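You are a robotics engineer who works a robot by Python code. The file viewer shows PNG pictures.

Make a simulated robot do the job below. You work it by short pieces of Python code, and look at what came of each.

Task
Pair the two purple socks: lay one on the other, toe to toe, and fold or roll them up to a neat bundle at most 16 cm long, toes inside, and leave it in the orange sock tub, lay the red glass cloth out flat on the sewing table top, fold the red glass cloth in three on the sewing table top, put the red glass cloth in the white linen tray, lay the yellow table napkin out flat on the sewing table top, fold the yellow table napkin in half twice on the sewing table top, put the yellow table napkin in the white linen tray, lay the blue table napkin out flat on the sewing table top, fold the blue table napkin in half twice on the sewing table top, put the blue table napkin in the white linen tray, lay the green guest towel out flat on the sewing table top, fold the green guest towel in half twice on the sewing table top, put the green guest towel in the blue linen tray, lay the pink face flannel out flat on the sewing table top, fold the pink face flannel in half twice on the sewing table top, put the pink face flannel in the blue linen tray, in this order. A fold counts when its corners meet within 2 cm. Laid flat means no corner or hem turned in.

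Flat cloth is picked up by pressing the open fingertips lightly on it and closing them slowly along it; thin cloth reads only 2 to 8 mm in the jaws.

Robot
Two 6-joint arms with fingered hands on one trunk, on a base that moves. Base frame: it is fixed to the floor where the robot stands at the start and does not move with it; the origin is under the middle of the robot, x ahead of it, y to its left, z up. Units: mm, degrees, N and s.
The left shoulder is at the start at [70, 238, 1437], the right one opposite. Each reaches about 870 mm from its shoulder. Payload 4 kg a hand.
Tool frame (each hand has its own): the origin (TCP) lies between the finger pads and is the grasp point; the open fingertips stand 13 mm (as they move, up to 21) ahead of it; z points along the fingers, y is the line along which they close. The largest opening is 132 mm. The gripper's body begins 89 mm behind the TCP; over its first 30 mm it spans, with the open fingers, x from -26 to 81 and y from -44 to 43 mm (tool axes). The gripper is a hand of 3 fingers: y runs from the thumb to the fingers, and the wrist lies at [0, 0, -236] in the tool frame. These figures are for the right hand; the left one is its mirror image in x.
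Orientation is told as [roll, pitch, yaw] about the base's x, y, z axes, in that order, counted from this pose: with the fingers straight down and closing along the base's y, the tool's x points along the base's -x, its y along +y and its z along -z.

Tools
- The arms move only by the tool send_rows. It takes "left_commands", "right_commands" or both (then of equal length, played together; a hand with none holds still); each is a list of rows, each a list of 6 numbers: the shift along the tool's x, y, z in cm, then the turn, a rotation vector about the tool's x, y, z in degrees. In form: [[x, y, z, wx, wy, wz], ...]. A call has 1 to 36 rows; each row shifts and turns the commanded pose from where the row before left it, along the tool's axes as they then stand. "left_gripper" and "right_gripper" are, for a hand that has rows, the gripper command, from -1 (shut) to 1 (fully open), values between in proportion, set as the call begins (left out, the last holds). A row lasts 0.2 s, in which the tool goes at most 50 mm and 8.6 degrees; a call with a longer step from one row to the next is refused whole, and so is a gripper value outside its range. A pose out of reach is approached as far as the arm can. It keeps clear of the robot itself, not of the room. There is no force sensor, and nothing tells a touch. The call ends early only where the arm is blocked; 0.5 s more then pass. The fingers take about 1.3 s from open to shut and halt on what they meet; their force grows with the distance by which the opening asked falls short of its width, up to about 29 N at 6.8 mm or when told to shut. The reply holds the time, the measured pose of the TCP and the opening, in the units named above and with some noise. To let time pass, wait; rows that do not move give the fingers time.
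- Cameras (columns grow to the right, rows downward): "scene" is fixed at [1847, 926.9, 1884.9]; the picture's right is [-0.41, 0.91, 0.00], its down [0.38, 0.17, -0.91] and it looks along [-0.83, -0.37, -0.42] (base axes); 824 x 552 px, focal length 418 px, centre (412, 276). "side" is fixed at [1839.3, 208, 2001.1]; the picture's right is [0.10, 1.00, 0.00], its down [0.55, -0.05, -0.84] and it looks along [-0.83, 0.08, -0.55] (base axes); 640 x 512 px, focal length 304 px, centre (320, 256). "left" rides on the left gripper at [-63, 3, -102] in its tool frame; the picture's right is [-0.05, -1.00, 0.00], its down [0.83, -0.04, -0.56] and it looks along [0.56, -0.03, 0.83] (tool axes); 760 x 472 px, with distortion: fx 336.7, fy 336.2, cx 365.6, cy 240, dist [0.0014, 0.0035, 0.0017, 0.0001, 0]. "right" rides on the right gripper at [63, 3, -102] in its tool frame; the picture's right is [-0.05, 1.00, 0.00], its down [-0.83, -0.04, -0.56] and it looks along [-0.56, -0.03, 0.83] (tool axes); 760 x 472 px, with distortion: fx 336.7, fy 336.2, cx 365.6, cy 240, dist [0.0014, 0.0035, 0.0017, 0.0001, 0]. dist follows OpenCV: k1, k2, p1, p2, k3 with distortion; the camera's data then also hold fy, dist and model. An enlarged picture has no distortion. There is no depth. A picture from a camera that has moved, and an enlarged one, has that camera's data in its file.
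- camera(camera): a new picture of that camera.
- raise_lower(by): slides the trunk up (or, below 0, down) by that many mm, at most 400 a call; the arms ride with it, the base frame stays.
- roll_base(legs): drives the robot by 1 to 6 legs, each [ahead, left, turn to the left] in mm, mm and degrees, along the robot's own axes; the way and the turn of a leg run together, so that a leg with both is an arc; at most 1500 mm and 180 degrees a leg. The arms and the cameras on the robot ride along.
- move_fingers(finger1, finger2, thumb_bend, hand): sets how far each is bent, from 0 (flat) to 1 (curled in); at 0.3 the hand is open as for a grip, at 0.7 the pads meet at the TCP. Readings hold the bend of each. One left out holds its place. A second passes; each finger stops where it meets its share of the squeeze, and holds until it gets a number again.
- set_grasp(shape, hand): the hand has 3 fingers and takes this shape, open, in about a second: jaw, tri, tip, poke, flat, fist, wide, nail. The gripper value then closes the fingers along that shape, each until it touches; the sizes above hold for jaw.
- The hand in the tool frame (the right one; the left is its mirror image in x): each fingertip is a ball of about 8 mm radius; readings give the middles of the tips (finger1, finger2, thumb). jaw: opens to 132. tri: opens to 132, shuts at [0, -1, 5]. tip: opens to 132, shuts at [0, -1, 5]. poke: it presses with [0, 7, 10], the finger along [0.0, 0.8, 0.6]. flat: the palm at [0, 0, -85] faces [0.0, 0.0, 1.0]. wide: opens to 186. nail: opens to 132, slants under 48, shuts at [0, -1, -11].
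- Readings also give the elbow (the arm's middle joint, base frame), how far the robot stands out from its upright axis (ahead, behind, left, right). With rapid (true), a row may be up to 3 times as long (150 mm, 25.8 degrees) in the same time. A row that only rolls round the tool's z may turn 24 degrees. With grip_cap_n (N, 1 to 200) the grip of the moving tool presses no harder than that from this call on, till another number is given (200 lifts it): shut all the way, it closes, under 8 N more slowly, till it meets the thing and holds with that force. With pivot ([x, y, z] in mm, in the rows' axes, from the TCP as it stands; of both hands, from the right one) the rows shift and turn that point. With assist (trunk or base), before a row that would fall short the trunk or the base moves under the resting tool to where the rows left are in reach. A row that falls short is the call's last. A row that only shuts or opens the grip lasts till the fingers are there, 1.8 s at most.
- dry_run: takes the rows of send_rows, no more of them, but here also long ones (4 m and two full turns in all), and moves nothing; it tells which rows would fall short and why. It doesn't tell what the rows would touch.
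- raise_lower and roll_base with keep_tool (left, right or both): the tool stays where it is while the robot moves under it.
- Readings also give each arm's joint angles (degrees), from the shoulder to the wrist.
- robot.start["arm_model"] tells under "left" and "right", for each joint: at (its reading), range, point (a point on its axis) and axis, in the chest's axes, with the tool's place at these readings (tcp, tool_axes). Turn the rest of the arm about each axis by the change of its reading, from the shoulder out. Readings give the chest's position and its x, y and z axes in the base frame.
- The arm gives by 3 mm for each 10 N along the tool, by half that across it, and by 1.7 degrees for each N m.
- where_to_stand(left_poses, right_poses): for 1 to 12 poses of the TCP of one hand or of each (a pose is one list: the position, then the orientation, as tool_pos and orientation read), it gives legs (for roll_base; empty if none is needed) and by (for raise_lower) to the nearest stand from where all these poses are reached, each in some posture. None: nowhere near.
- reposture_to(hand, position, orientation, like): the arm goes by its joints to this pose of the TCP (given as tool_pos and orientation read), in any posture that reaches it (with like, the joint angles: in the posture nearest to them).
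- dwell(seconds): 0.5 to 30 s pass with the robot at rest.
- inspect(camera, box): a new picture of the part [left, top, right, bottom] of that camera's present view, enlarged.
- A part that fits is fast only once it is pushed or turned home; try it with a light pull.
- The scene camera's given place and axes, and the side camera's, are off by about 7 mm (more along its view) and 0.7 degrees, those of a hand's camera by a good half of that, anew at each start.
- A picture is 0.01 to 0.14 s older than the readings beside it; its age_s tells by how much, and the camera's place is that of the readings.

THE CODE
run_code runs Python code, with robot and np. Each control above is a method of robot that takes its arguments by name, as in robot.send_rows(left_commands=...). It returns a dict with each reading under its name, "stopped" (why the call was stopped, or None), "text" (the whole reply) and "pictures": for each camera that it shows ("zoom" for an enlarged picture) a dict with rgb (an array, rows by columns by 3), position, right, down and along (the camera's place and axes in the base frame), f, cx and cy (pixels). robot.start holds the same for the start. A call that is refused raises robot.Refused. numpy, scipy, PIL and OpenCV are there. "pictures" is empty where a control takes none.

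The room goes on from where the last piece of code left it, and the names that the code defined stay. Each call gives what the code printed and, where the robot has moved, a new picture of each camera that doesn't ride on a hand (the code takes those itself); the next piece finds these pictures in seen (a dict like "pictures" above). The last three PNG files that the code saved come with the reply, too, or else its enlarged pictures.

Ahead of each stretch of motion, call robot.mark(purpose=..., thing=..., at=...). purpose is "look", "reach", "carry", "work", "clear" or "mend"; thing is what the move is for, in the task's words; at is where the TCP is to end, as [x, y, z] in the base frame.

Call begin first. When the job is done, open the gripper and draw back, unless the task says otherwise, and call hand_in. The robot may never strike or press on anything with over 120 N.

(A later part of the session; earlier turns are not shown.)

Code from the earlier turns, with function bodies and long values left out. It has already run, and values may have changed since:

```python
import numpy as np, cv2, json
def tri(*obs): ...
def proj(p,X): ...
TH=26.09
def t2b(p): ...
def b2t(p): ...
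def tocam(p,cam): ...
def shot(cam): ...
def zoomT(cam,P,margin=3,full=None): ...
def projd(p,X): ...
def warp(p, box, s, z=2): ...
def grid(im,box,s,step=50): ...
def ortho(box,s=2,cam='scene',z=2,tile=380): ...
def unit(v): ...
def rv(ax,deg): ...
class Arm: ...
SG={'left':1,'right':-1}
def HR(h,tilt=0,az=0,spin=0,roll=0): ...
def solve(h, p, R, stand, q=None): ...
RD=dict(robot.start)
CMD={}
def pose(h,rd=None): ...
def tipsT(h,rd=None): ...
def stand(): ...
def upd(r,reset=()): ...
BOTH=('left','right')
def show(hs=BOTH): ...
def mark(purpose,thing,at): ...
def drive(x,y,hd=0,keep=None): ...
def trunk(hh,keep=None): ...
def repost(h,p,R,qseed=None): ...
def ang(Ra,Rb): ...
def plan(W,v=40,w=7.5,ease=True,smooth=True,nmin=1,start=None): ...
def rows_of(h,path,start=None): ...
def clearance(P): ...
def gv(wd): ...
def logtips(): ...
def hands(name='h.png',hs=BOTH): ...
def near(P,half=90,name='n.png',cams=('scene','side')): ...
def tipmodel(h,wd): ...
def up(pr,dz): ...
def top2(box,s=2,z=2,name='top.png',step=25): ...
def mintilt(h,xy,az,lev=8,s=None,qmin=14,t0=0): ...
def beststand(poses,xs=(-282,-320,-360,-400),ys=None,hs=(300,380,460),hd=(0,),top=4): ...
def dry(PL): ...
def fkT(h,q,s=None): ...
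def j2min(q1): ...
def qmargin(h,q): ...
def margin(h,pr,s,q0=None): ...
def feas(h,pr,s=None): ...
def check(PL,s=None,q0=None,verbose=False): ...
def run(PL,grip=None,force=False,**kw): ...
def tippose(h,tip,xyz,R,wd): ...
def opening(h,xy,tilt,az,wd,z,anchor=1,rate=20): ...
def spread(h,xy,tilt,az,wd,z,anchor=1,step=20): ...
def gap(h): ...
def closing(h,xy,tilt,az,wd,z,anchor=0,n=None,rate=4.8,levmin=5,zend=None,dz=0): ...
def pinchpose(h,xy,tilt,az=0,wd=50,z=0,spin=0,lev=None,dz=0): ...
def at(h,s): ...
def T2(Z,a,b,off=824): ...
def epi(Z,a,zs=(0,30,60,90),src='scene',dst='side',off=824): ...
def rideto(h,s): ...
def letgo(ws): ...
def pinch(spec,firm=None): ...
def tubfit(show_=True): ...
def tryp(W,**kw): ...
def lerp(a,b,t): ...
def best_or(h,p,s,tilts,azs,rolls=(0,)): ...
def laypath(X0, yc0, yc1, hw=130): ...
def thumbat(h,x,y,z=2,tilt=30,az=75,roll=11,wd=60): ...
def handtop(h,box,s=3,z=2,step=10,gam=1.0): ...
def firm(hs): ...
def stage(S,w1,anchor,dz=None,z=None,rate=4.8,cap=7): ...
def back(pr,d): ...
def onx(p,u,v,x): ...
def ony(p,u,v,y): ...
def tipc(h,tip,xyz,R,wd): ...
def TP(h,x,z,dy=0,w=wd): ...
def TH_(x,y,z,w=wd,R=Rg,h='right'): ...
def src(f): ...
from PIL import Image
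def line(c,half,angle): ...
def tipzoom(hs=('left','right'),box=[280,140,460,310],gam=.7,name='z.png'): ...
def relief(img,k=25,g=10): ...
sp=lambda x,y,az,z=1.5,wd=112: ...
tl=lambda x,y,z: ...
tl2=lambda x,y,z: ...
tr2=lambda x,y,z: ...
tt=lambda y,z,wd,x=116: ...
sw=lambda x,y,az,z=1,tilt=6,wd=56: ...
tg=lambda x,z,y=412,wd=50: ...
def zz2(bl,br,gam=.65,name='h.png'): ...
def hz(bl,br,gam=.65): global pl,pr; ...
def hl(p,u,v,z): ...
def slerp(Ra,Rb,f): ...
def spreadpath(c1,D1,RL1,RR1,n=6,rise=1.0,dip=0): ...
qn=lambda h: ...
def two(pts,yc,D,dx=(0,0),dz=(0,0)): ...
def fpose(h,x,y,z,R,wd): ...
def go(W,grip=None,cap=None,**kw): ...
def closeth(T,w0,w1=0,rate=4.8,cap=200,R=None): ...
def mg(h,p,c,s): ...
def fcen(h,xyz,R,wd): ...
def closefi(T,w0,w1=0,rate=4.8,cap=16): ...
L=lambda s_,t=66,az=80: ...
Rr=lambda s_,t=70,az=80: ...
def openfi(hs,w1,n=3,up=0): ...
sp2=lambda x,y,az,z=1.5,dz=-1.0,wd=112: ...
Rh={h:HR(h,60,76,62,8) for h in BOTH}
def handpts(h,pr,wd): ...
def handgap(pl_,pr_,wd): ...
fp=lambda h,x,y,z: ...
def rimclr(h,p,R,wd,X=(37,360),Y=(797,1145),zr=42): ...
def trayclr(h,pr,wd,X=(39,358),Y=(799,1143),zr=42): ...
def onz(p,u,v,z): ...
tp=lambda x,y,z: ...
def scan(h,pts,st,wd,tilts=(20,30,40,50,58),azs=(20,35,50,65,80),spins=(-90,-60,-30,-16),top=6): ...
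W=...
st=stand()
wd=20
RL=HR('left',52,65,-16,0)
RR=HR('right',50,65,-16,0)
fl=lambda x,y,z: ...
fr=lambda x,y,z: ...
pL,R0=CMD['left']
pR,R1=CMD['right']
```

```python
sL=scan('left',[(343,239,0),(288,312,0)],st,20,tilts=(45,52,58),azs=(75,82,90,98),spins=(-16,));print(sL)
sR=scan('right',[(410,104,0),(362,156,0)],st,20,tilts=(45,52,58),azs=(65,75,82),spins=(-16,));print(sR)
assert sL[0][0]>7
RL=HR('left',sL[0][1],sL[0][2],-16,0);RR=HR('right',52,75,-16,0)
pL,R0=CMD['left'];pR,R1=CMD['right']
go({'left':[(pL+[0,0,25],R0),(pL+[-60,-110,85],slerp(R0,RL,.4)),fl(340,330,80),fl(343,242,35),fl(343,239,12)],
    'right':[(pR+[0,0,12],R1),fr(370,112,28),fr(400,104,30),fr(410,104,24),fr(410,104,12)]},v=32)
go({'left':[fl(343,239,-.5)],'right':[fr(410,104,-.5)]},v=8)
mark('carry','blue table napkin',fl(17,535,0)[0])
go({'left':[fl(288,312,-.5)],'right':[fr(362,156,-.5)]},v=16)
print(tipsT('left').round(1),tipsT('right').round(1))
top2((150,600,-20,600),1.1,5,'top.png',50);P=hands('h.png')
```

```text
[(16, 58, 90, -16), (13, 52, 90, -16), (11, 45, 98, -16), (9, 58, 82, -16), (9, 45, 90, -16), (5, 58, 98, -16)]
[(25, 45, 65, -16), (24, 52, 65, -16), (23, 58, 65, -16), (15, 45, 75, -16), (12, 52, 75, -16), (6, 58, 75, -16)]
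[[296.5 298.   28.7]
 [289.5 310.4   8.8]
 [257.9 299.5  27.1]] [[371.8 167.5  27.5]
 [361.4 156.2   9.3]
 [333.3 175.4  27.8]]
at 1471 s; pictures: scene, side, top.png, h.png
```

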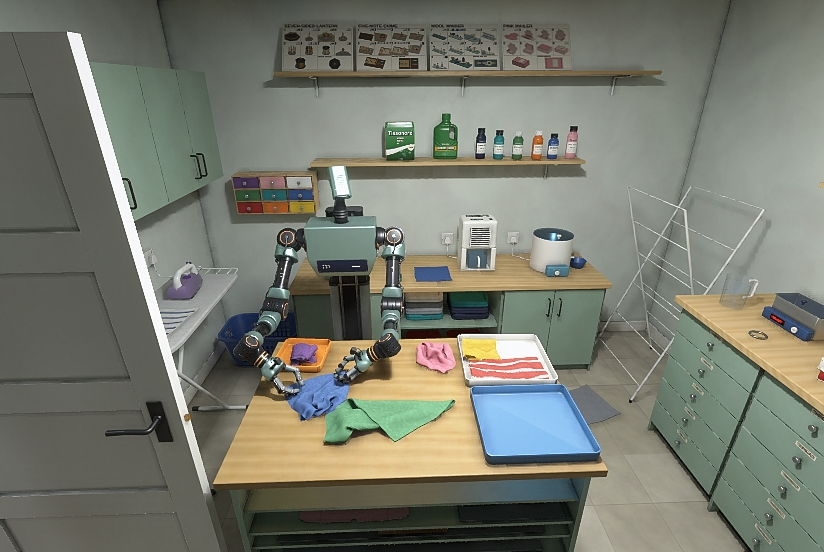

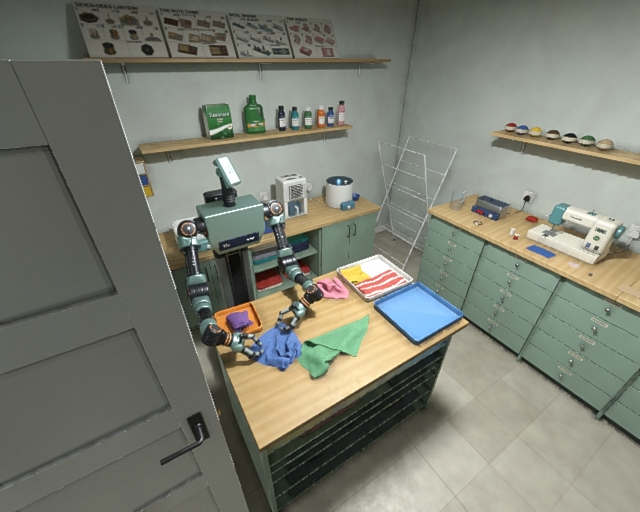

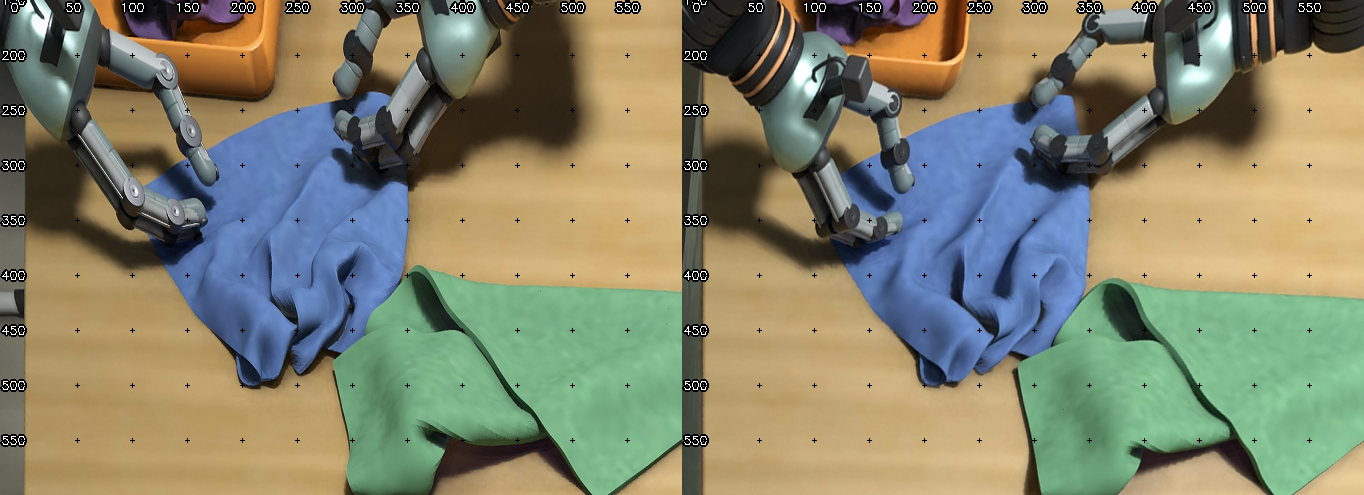

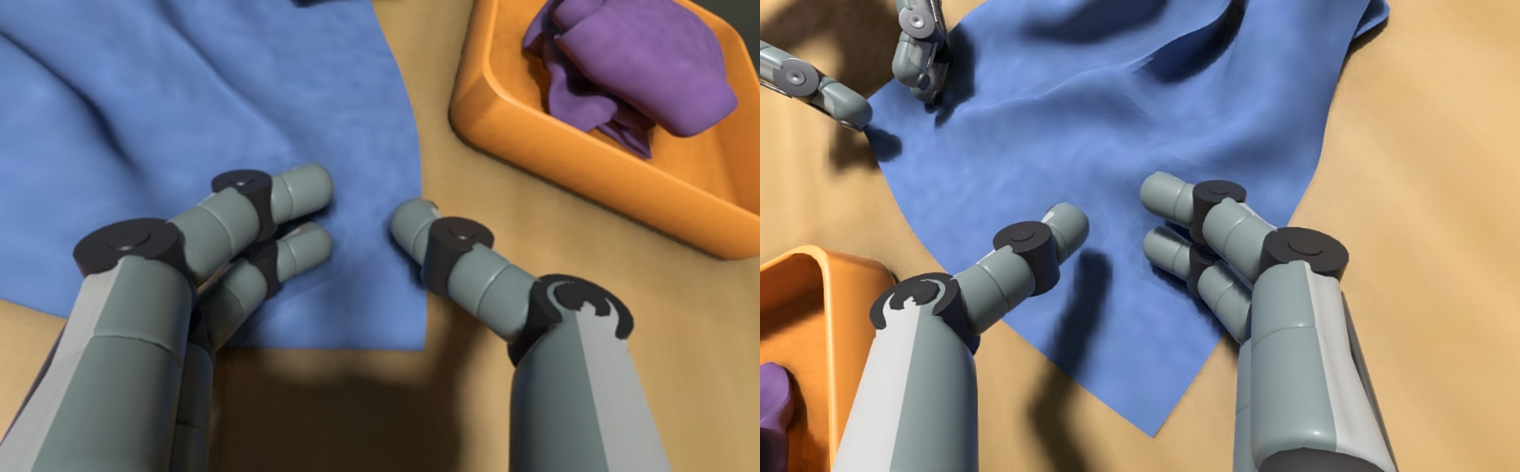

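```python
def drive2(pts):
    bx,by,bh=RD['robot x, y, heading'];c=b2t([bx,by,0])[:2];a=bh-TH;legs=[]
    for p in pts:
        d=(rv([0,0,1],-a)@np.r_[np.array(p)-c,0])[:2];legs.append([float(d[0]),float(d[1]),0.]);c=np.array(p,float)
    r=upd(robot.roll_base(legs=legs),BOTH)
    for h in BOTH: CMD[h]=pose(h)
    return r
st=stand()
drive2([(st[0]-35,st[1]+130),(-440,st[1]+190)])
print(stand(),tipsT('left').round(1),tipsT('right').round(1))
top2((0,520,150,750),1.1,5,'top.png',50);P=hands('h.png')
```

```text
(np.float64(-436.8248476506775), np.float64(482.02404761065867), 0.21000000000000085, np.float64(403.70000000000005)) [[153.1 488.3  29.6]
 [146.4 499.9   9.9]
 [114.5 490.2  27.9]] [[228.9 356.7  28.1]
 [217.8 344.9  10.1]
 [190.4 364.9  28.6]]
at 1473 s; pictures: scene, side, top.png, h.png
```

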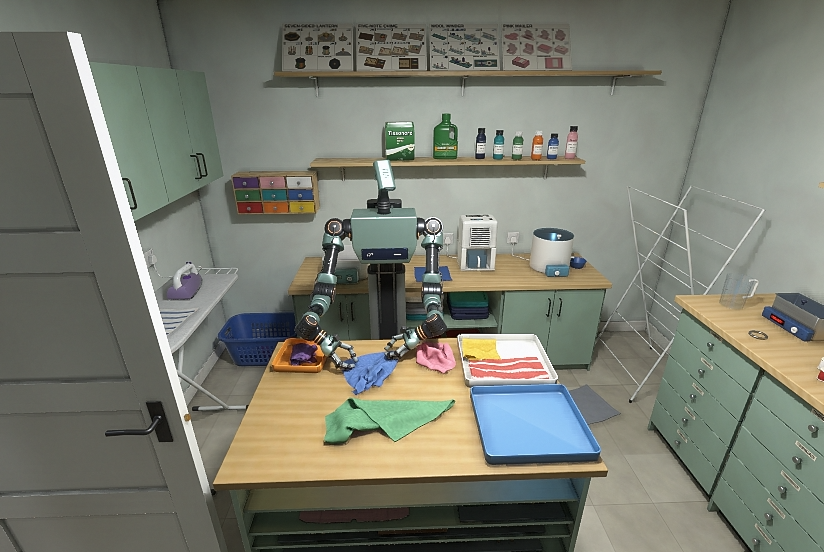

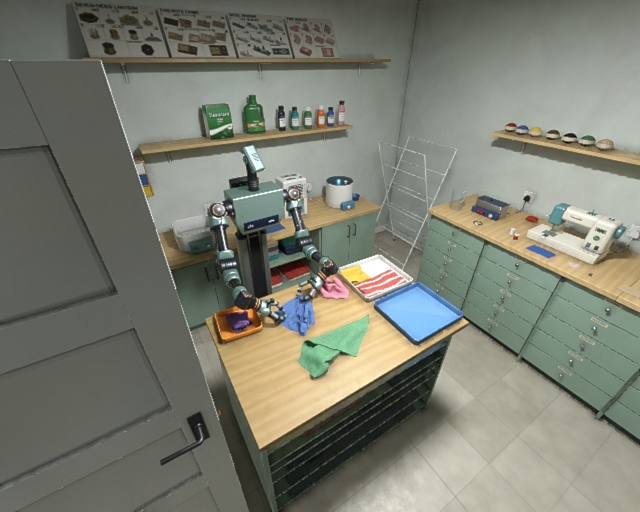

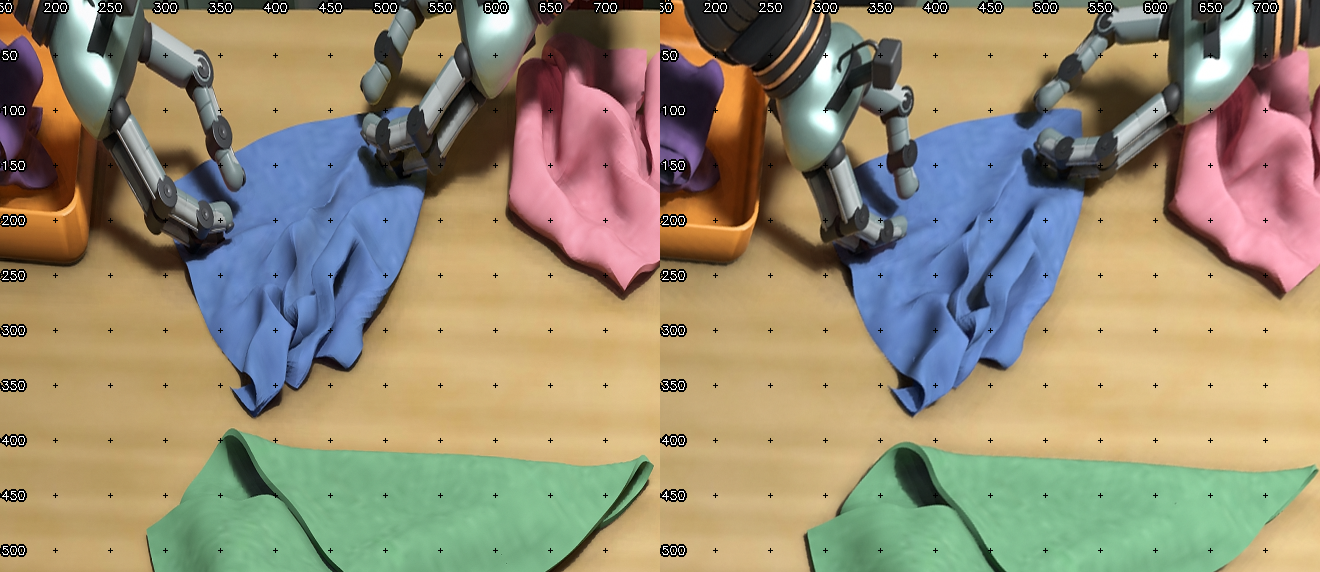

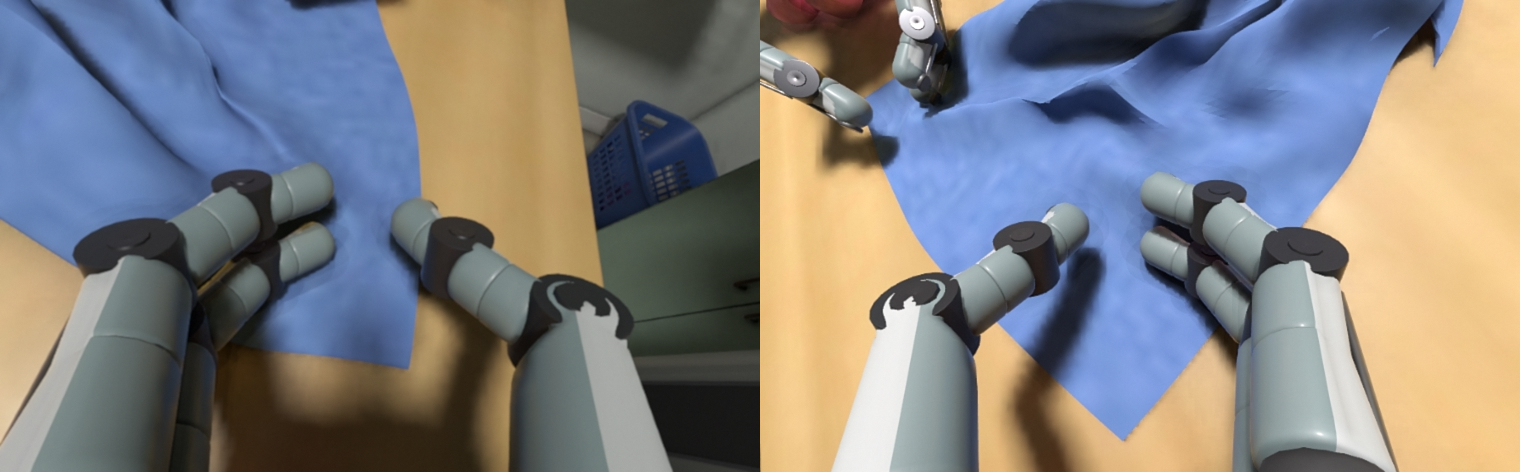

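```python
RL=HR('left',56,84,-16,0);RR=HR('right',56,82,-16,0)
go({'left':[fl(100,528,-.5),fl(48,552,-.5)],'right':[fr(150,358,-.5),fr(66,370,-.5)]},v=20)
print(tipsT('left').round(1),tipsT('right').round(1))
top2((-60,330,200,720),1.3,4,'top.png',50);P=hands('h.png')
```

```text
[[ 56.5 539.2  29.2]
 [ 47.8 552.4   9.8]
 [ 18.  537.1  27.7]] [[ 75.2 382.8  27.4]
 [ 66.5 369.9   9.4]
 [ 36.  386.   27.6]]
at 1476 s; pictures: scene, side, top.png, h.png
```

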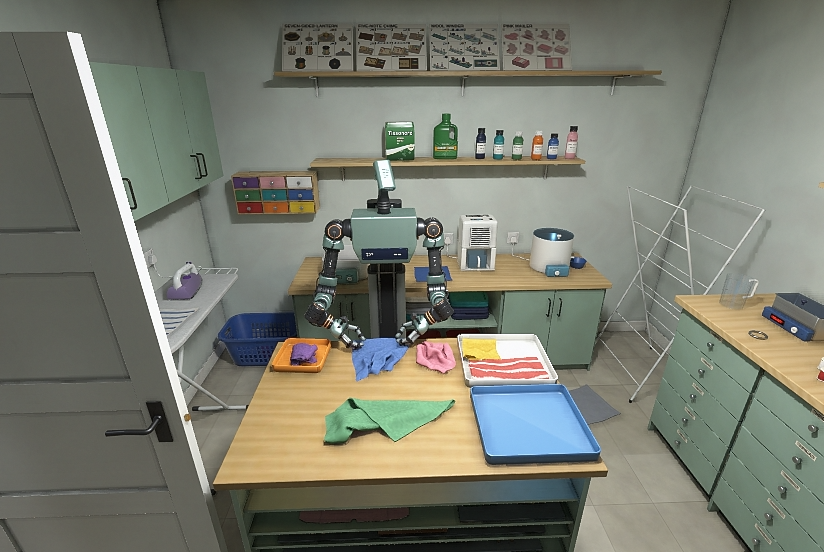

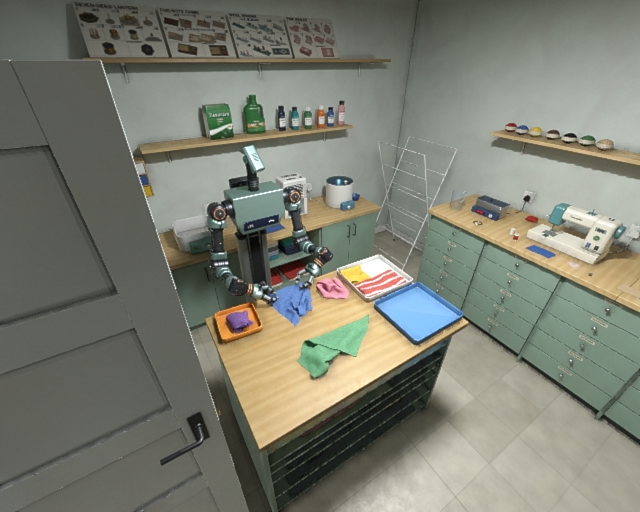

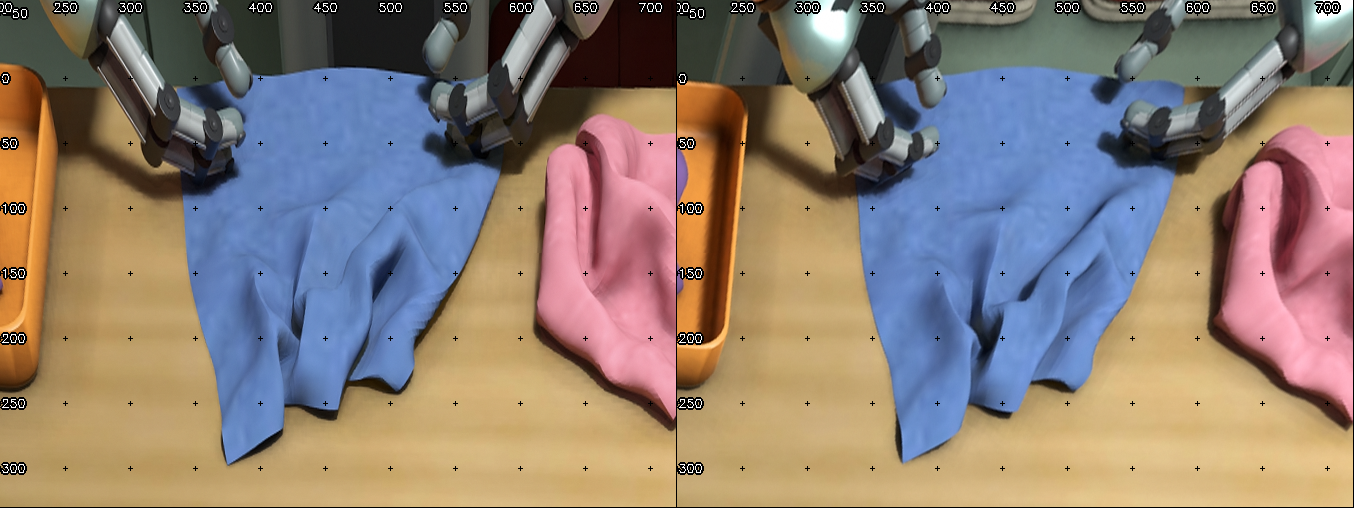

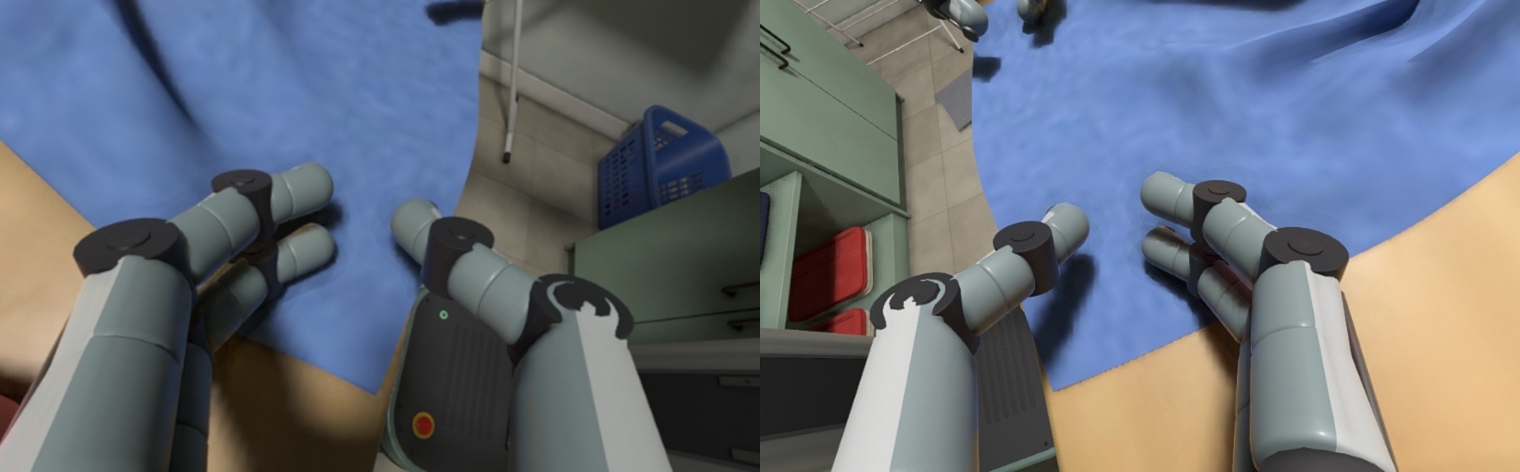

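```python
go({'left':[fl(11,553,-.5)],'right':[fr(29,369,-.5)]},v=10)
go({'left':[fl(11,553,14)],'right':[fr(29,369,14)]},v=10)
P=hands('h.png');Z=near([[0,465,0]],140,'n.png');top2((-60,330,200,720),1.3,4,'top.png',50)
```

```text
at 1479 s; pictures: scene, side, h.png, n.png, top.png
```

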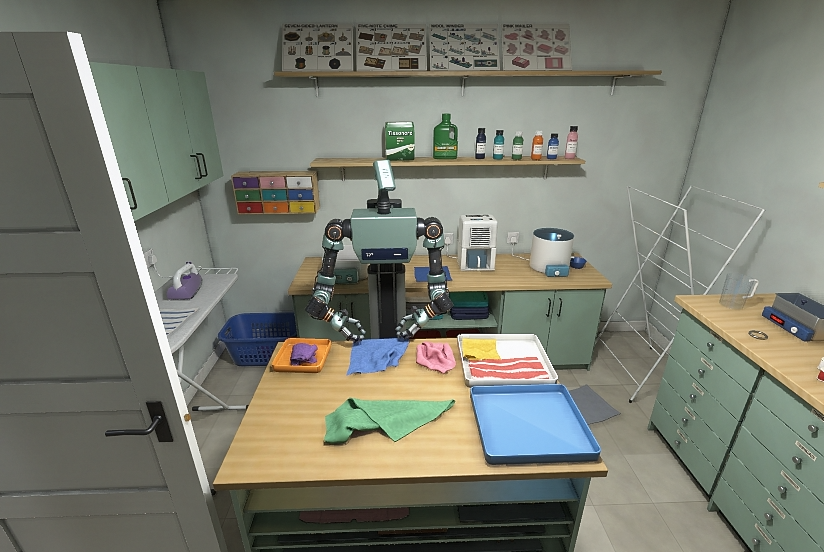

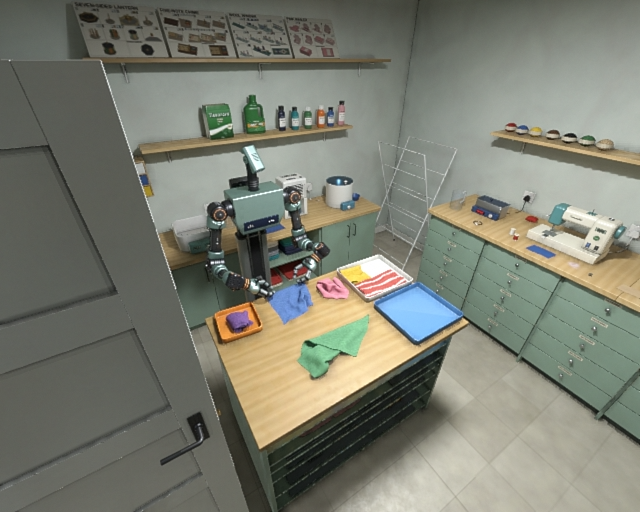

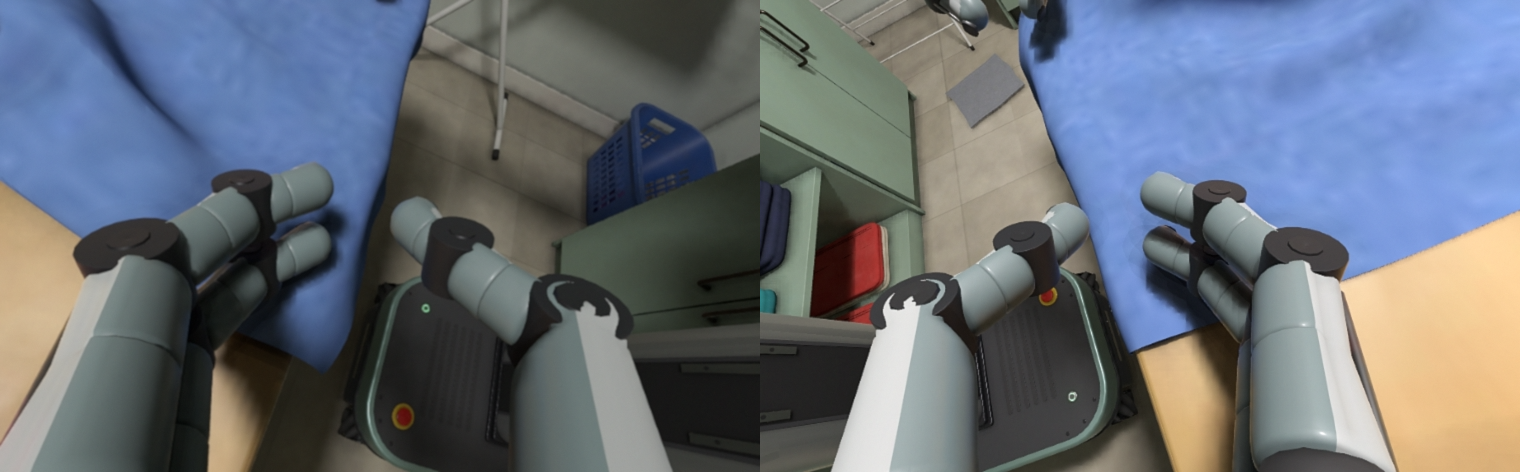

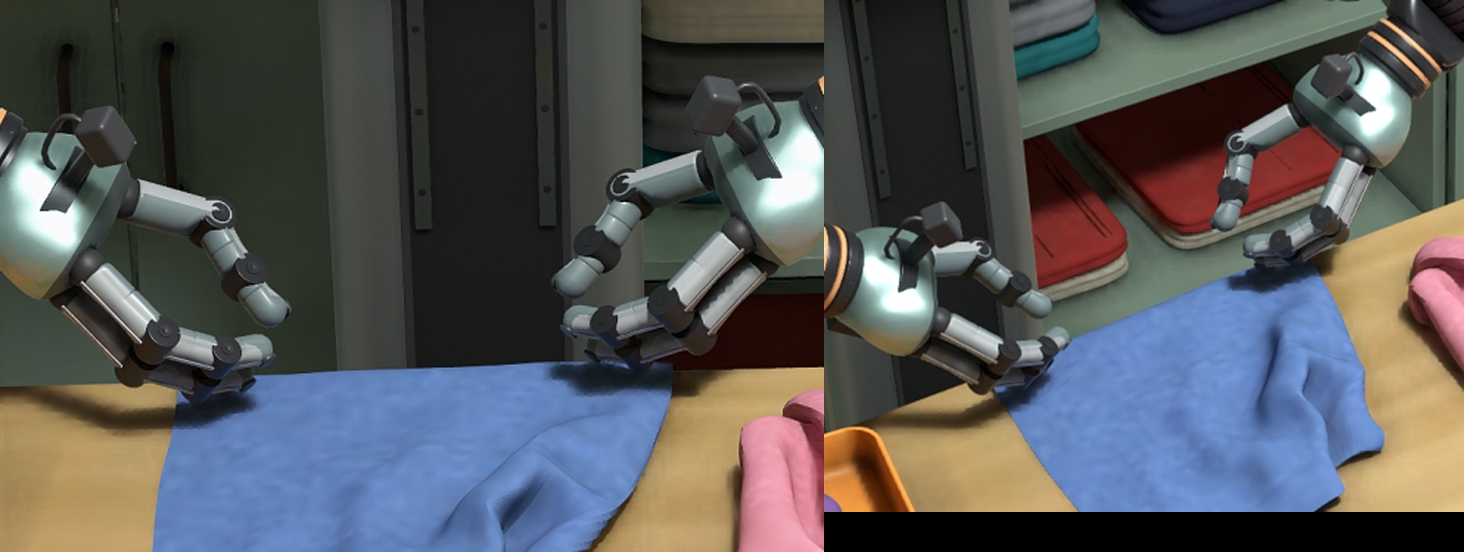

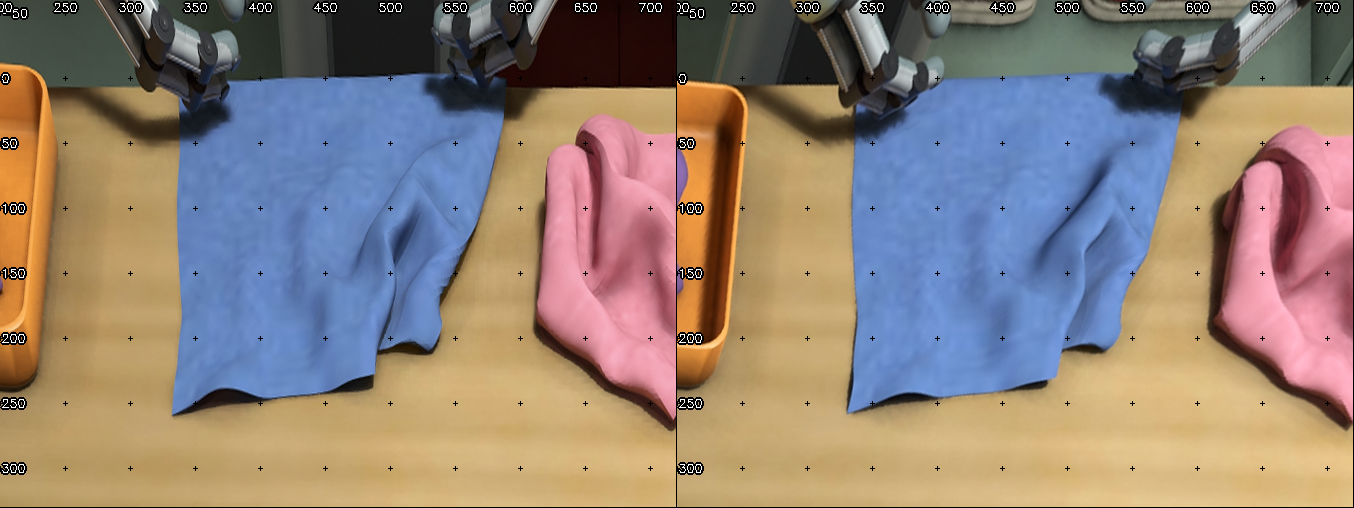

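```python
Y={'left':572,'right':356};wd=74
mark('reach','blue table napkin',[-10,572,5])
th=lambda h,x,z,y=None:tipc(h,2,[x,Y[h] if y is None else y,z],Rh[h],wd)
W={h:[(CMD[h][0]+[-20,0,22],slerp(CMD[h][1],Rh[h],.35)),th(h,-70,10),th(h,-66,-8),th(h,-58,-28),th(h,-44,-48)] for h in BOTH}
go(W,grip={h:wd for h in BOTH},v=24)
P=hands('h.png')
for h in BOTH:
    im=Image.fromarray(P[h]['rgb']);from PIL import ImageDraw;d=ImageDraw.Draw(im)
    ye=590 if h=='left' else 337
    for x in (-20,-10,0):
        for z in (0,-10,-20,-30,-40):
            u,v=proj(P[h],[x,ye,z]);d.ellipse([u-1.5,v-1.5,u+1.5,v+1.5],fill='red' if x==0 else 'yellow')
    im.save(h+'.png')
Image.fromarray(np.hstack([np.array(Image.open(h+'.png')) for h in BOTH])).save('h.png')
```

```text
at 1483 s; pictures: scene, side, left.png, right.png, h.png
```

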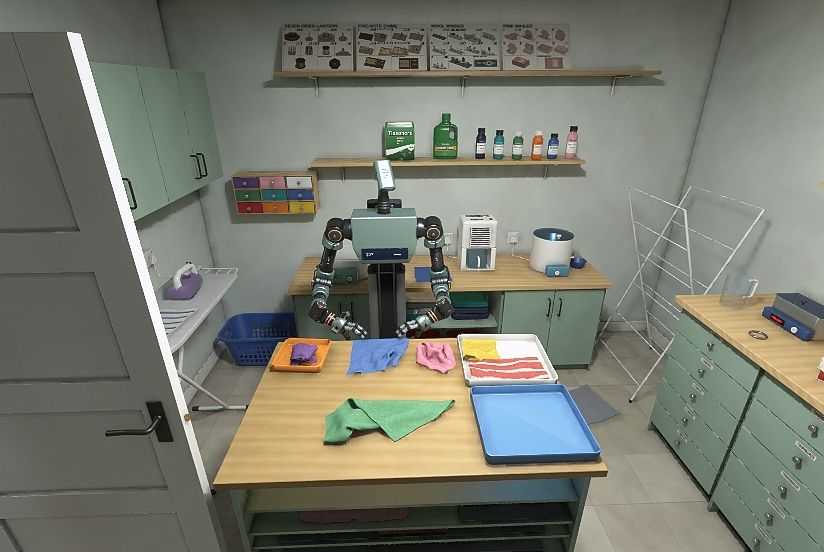

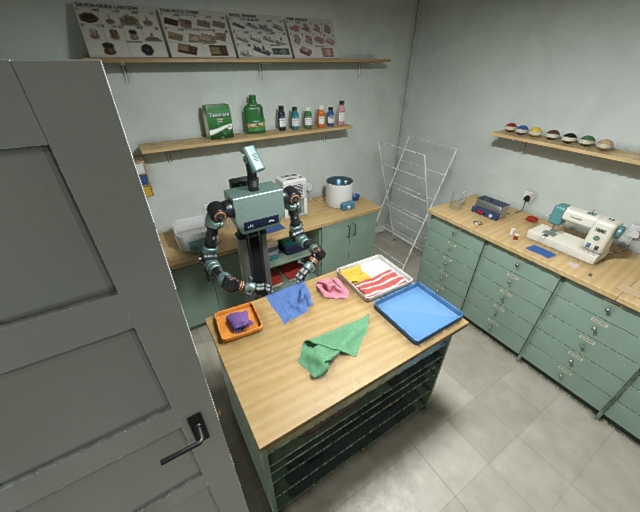

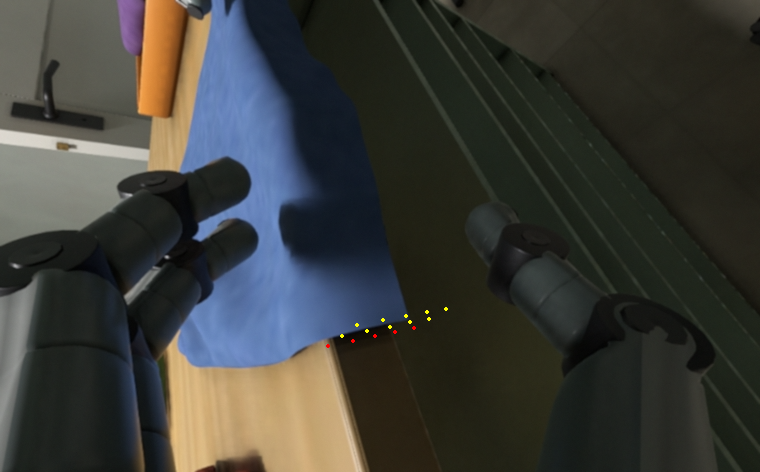

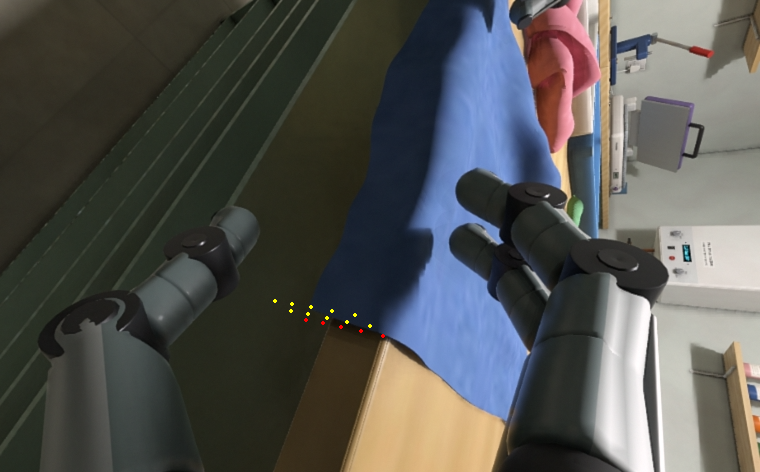

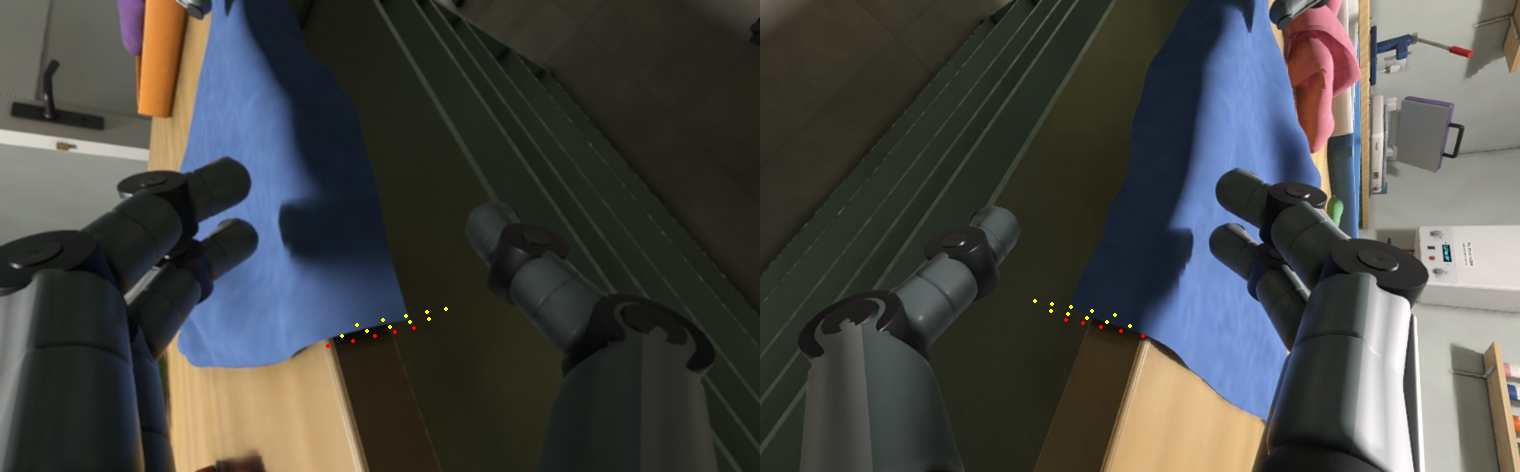

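```python
W={h:[th(h,-22,-52),th(h,-8.5,-45),th(h,-8.5,-28),th(h,-11,-14),th(h,-14,-5)] for h in BOTH}
go(W,v=12)
P0=hands('h0.png')
closeth({h:[-14,Y[h],-4] for h in BOTH},wd,cap=16)
P=hands('h.png')
```

```text
{'left': array([11.5, 13.7]), 'right': array([13.1, 18.5])}
at 1490 s; pictures: scene, side, h0.png, h.png
```

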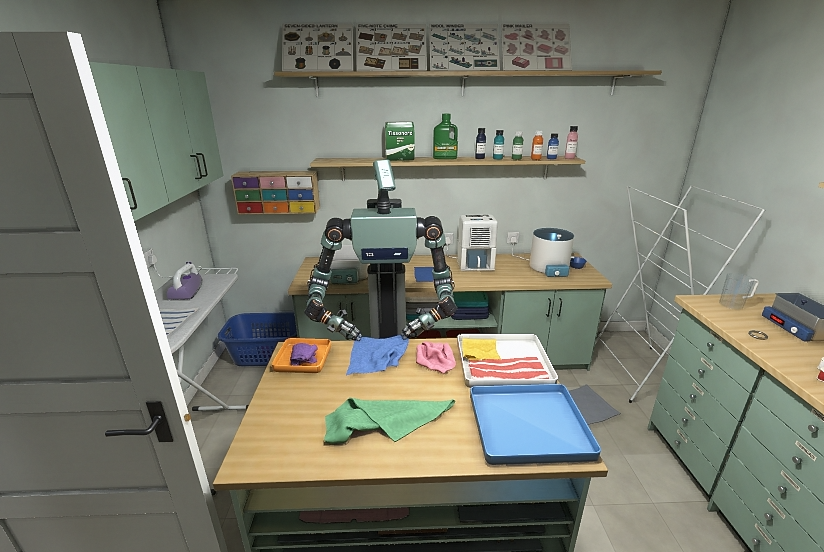

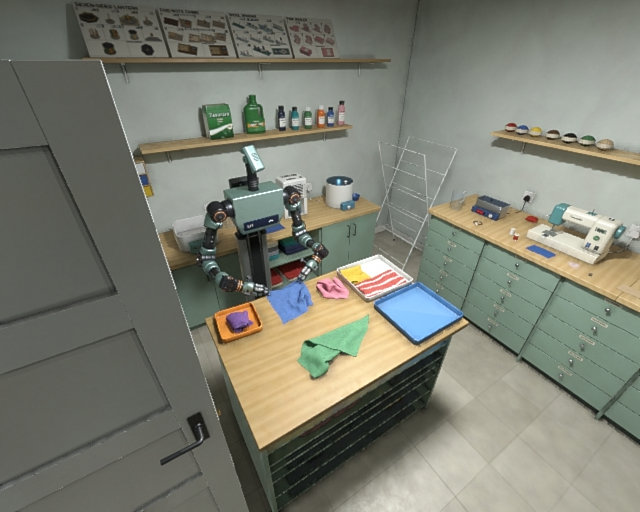

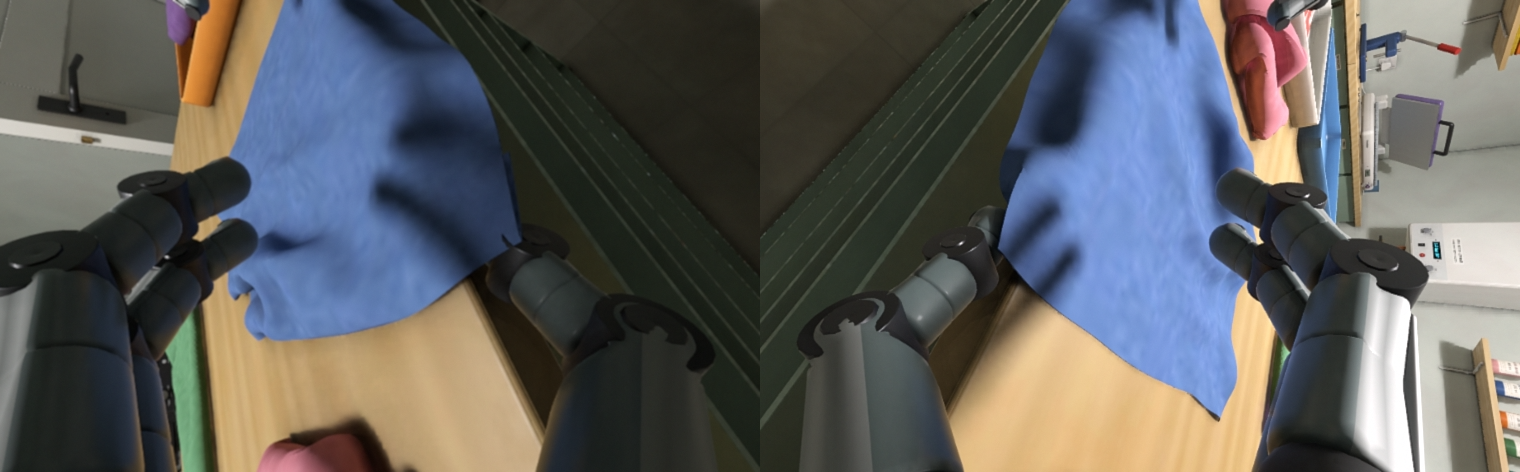

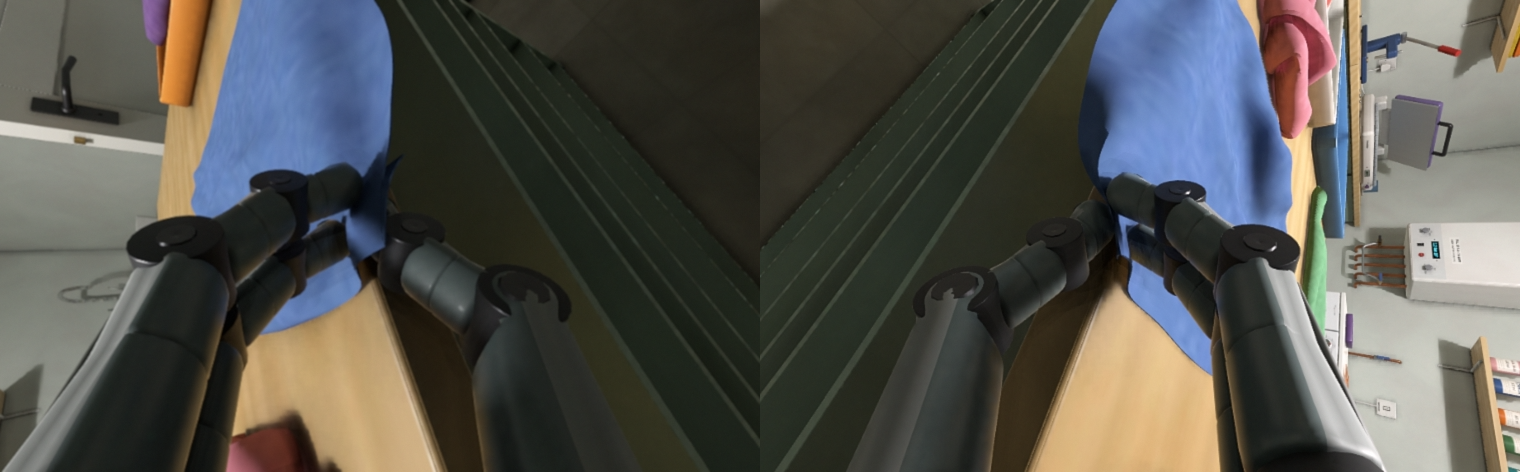

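```python
pL,pR=CMD['left'][0],CMD['right'][0];print(pL,pR);yc=(pL[1]+pR[1])/2;D=pL[1]-pR[1]
mark('work','blue table napkin',[260,yc,335])
go(two([(-10,36,(60,76,56,8))],yc,D),v=14);print(gap('left'),gap('right'))
assert min(gap('left').max(),gap('right').max())>1.5
go(two([(25,110,(60,78,40,5)),(100,215,(60,80,18,2)),(200,300,(60,80,4,0)),(262,335,(60,80,0,0))],yc,D+6),v=34)
upd(robot.dwell(seconds=.8),BOTH)
print(gap('left'),gap('right'));Z=near([[262,yc,190]],190,'n.png');P=hands('h.png')
```

```text
[-12.  573.    3.8] [-12.  355.    3.8]
[12.6 13.2] [11.4 11.5]
[10.2  9.8] [11.4 11.5]
at 1498 s; pictures: scene, side, n.png, h.png
```

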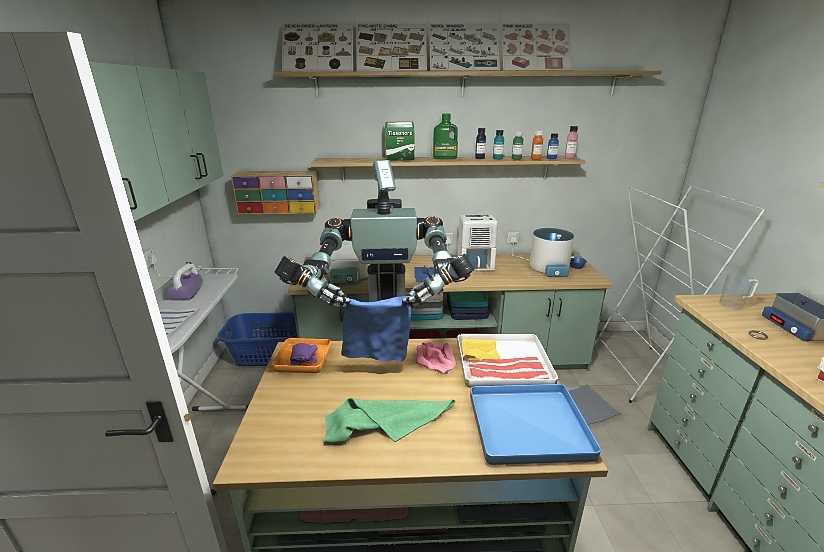

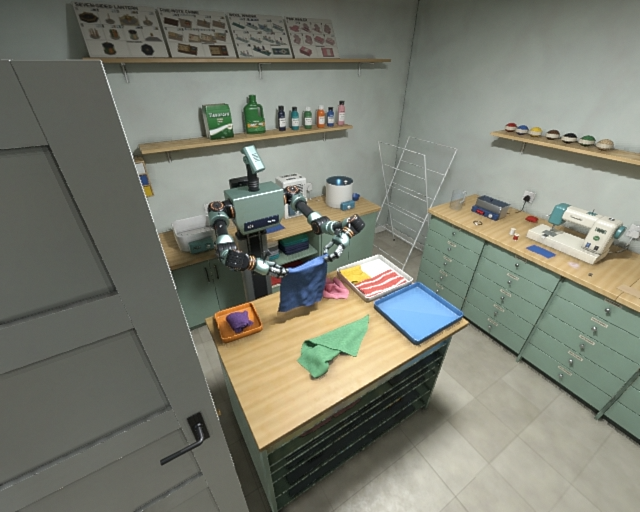

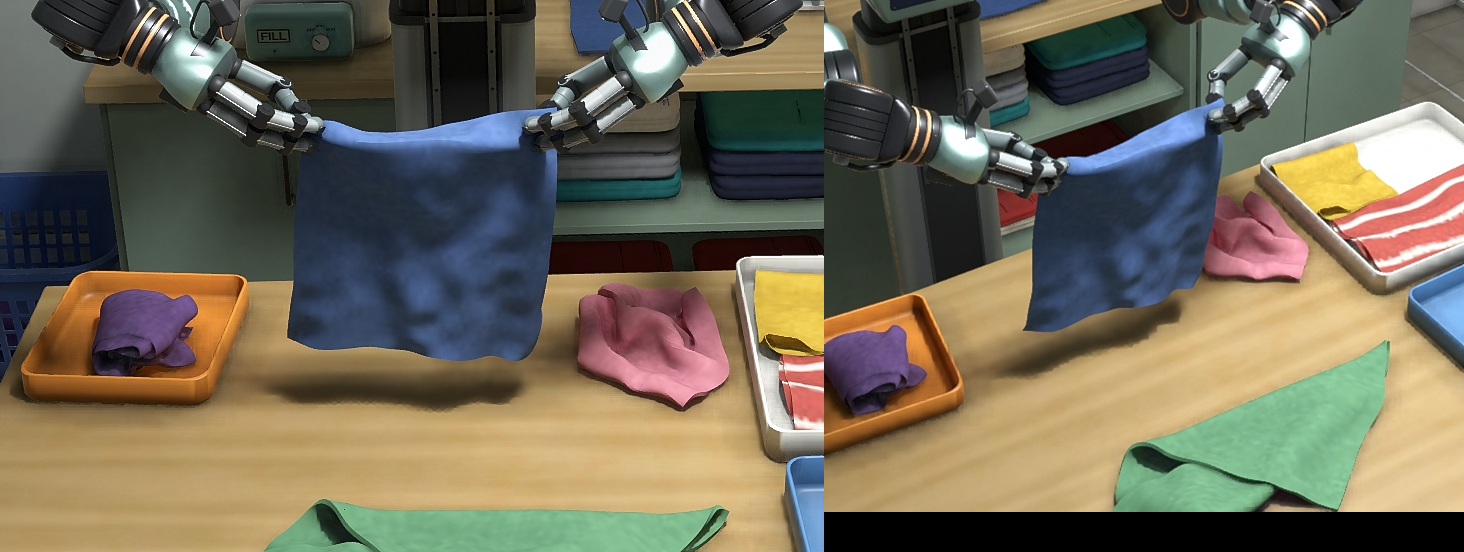

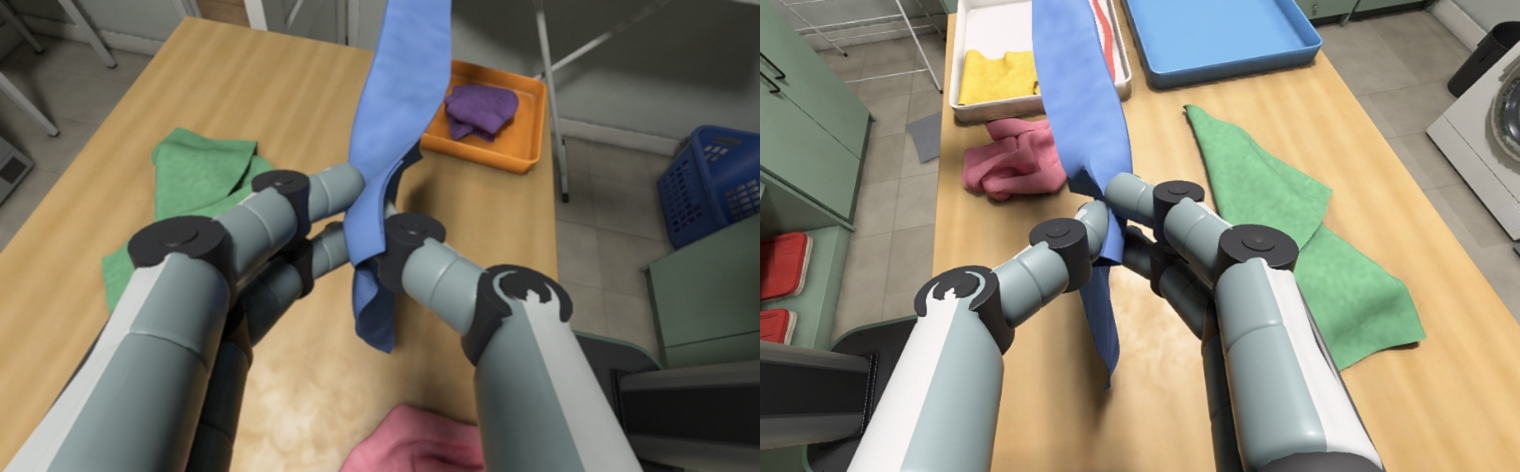

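```python
print(T2(Z,(288,337),(1025,331)),T2(Z,(455,361),(1150,300)),tri((Z['scene'],530,356),(P['left'],390,352)))
Z2=near([[255,580,80]],50,'n.png')
for bx in (-437,-400,-370):
    s=(bx,468,0,403)
    print(bx,[[mg(h,(x,464+SG[h]*116,z),c,s) for h in BOTH] for x,z,c in ((290,300,(60,80,0,0)),(320,290,(60,76,0,0)),(350,290,(60,72,0,0)),(24,60,(60,80,35,0)),(24,22,(58,80,45,0)),(10,22,(58,80,45,0)))])
```

```text
(array([232.9, 314.7,  82. ]), [0.0, 0.0]) (array([248.8, 485.4,  61.2]), [2.4, 2.4]) (array([218.5, 562.1,  40.4]), [0.8, 0.8])
-437 [[12, 11], [-13, -13], [-17, -23], [23, 23], [25, 25], [24, 24]]
-400 [[15, 14], [20, 20], [15, 15], [19, 19], [21, 21], [20, 20]]
-370 [[12, 12], [17, 17], [22, 21], [15, 15], [18, 18], [17, 17]]
at 1498 s; pictures: n.png
```

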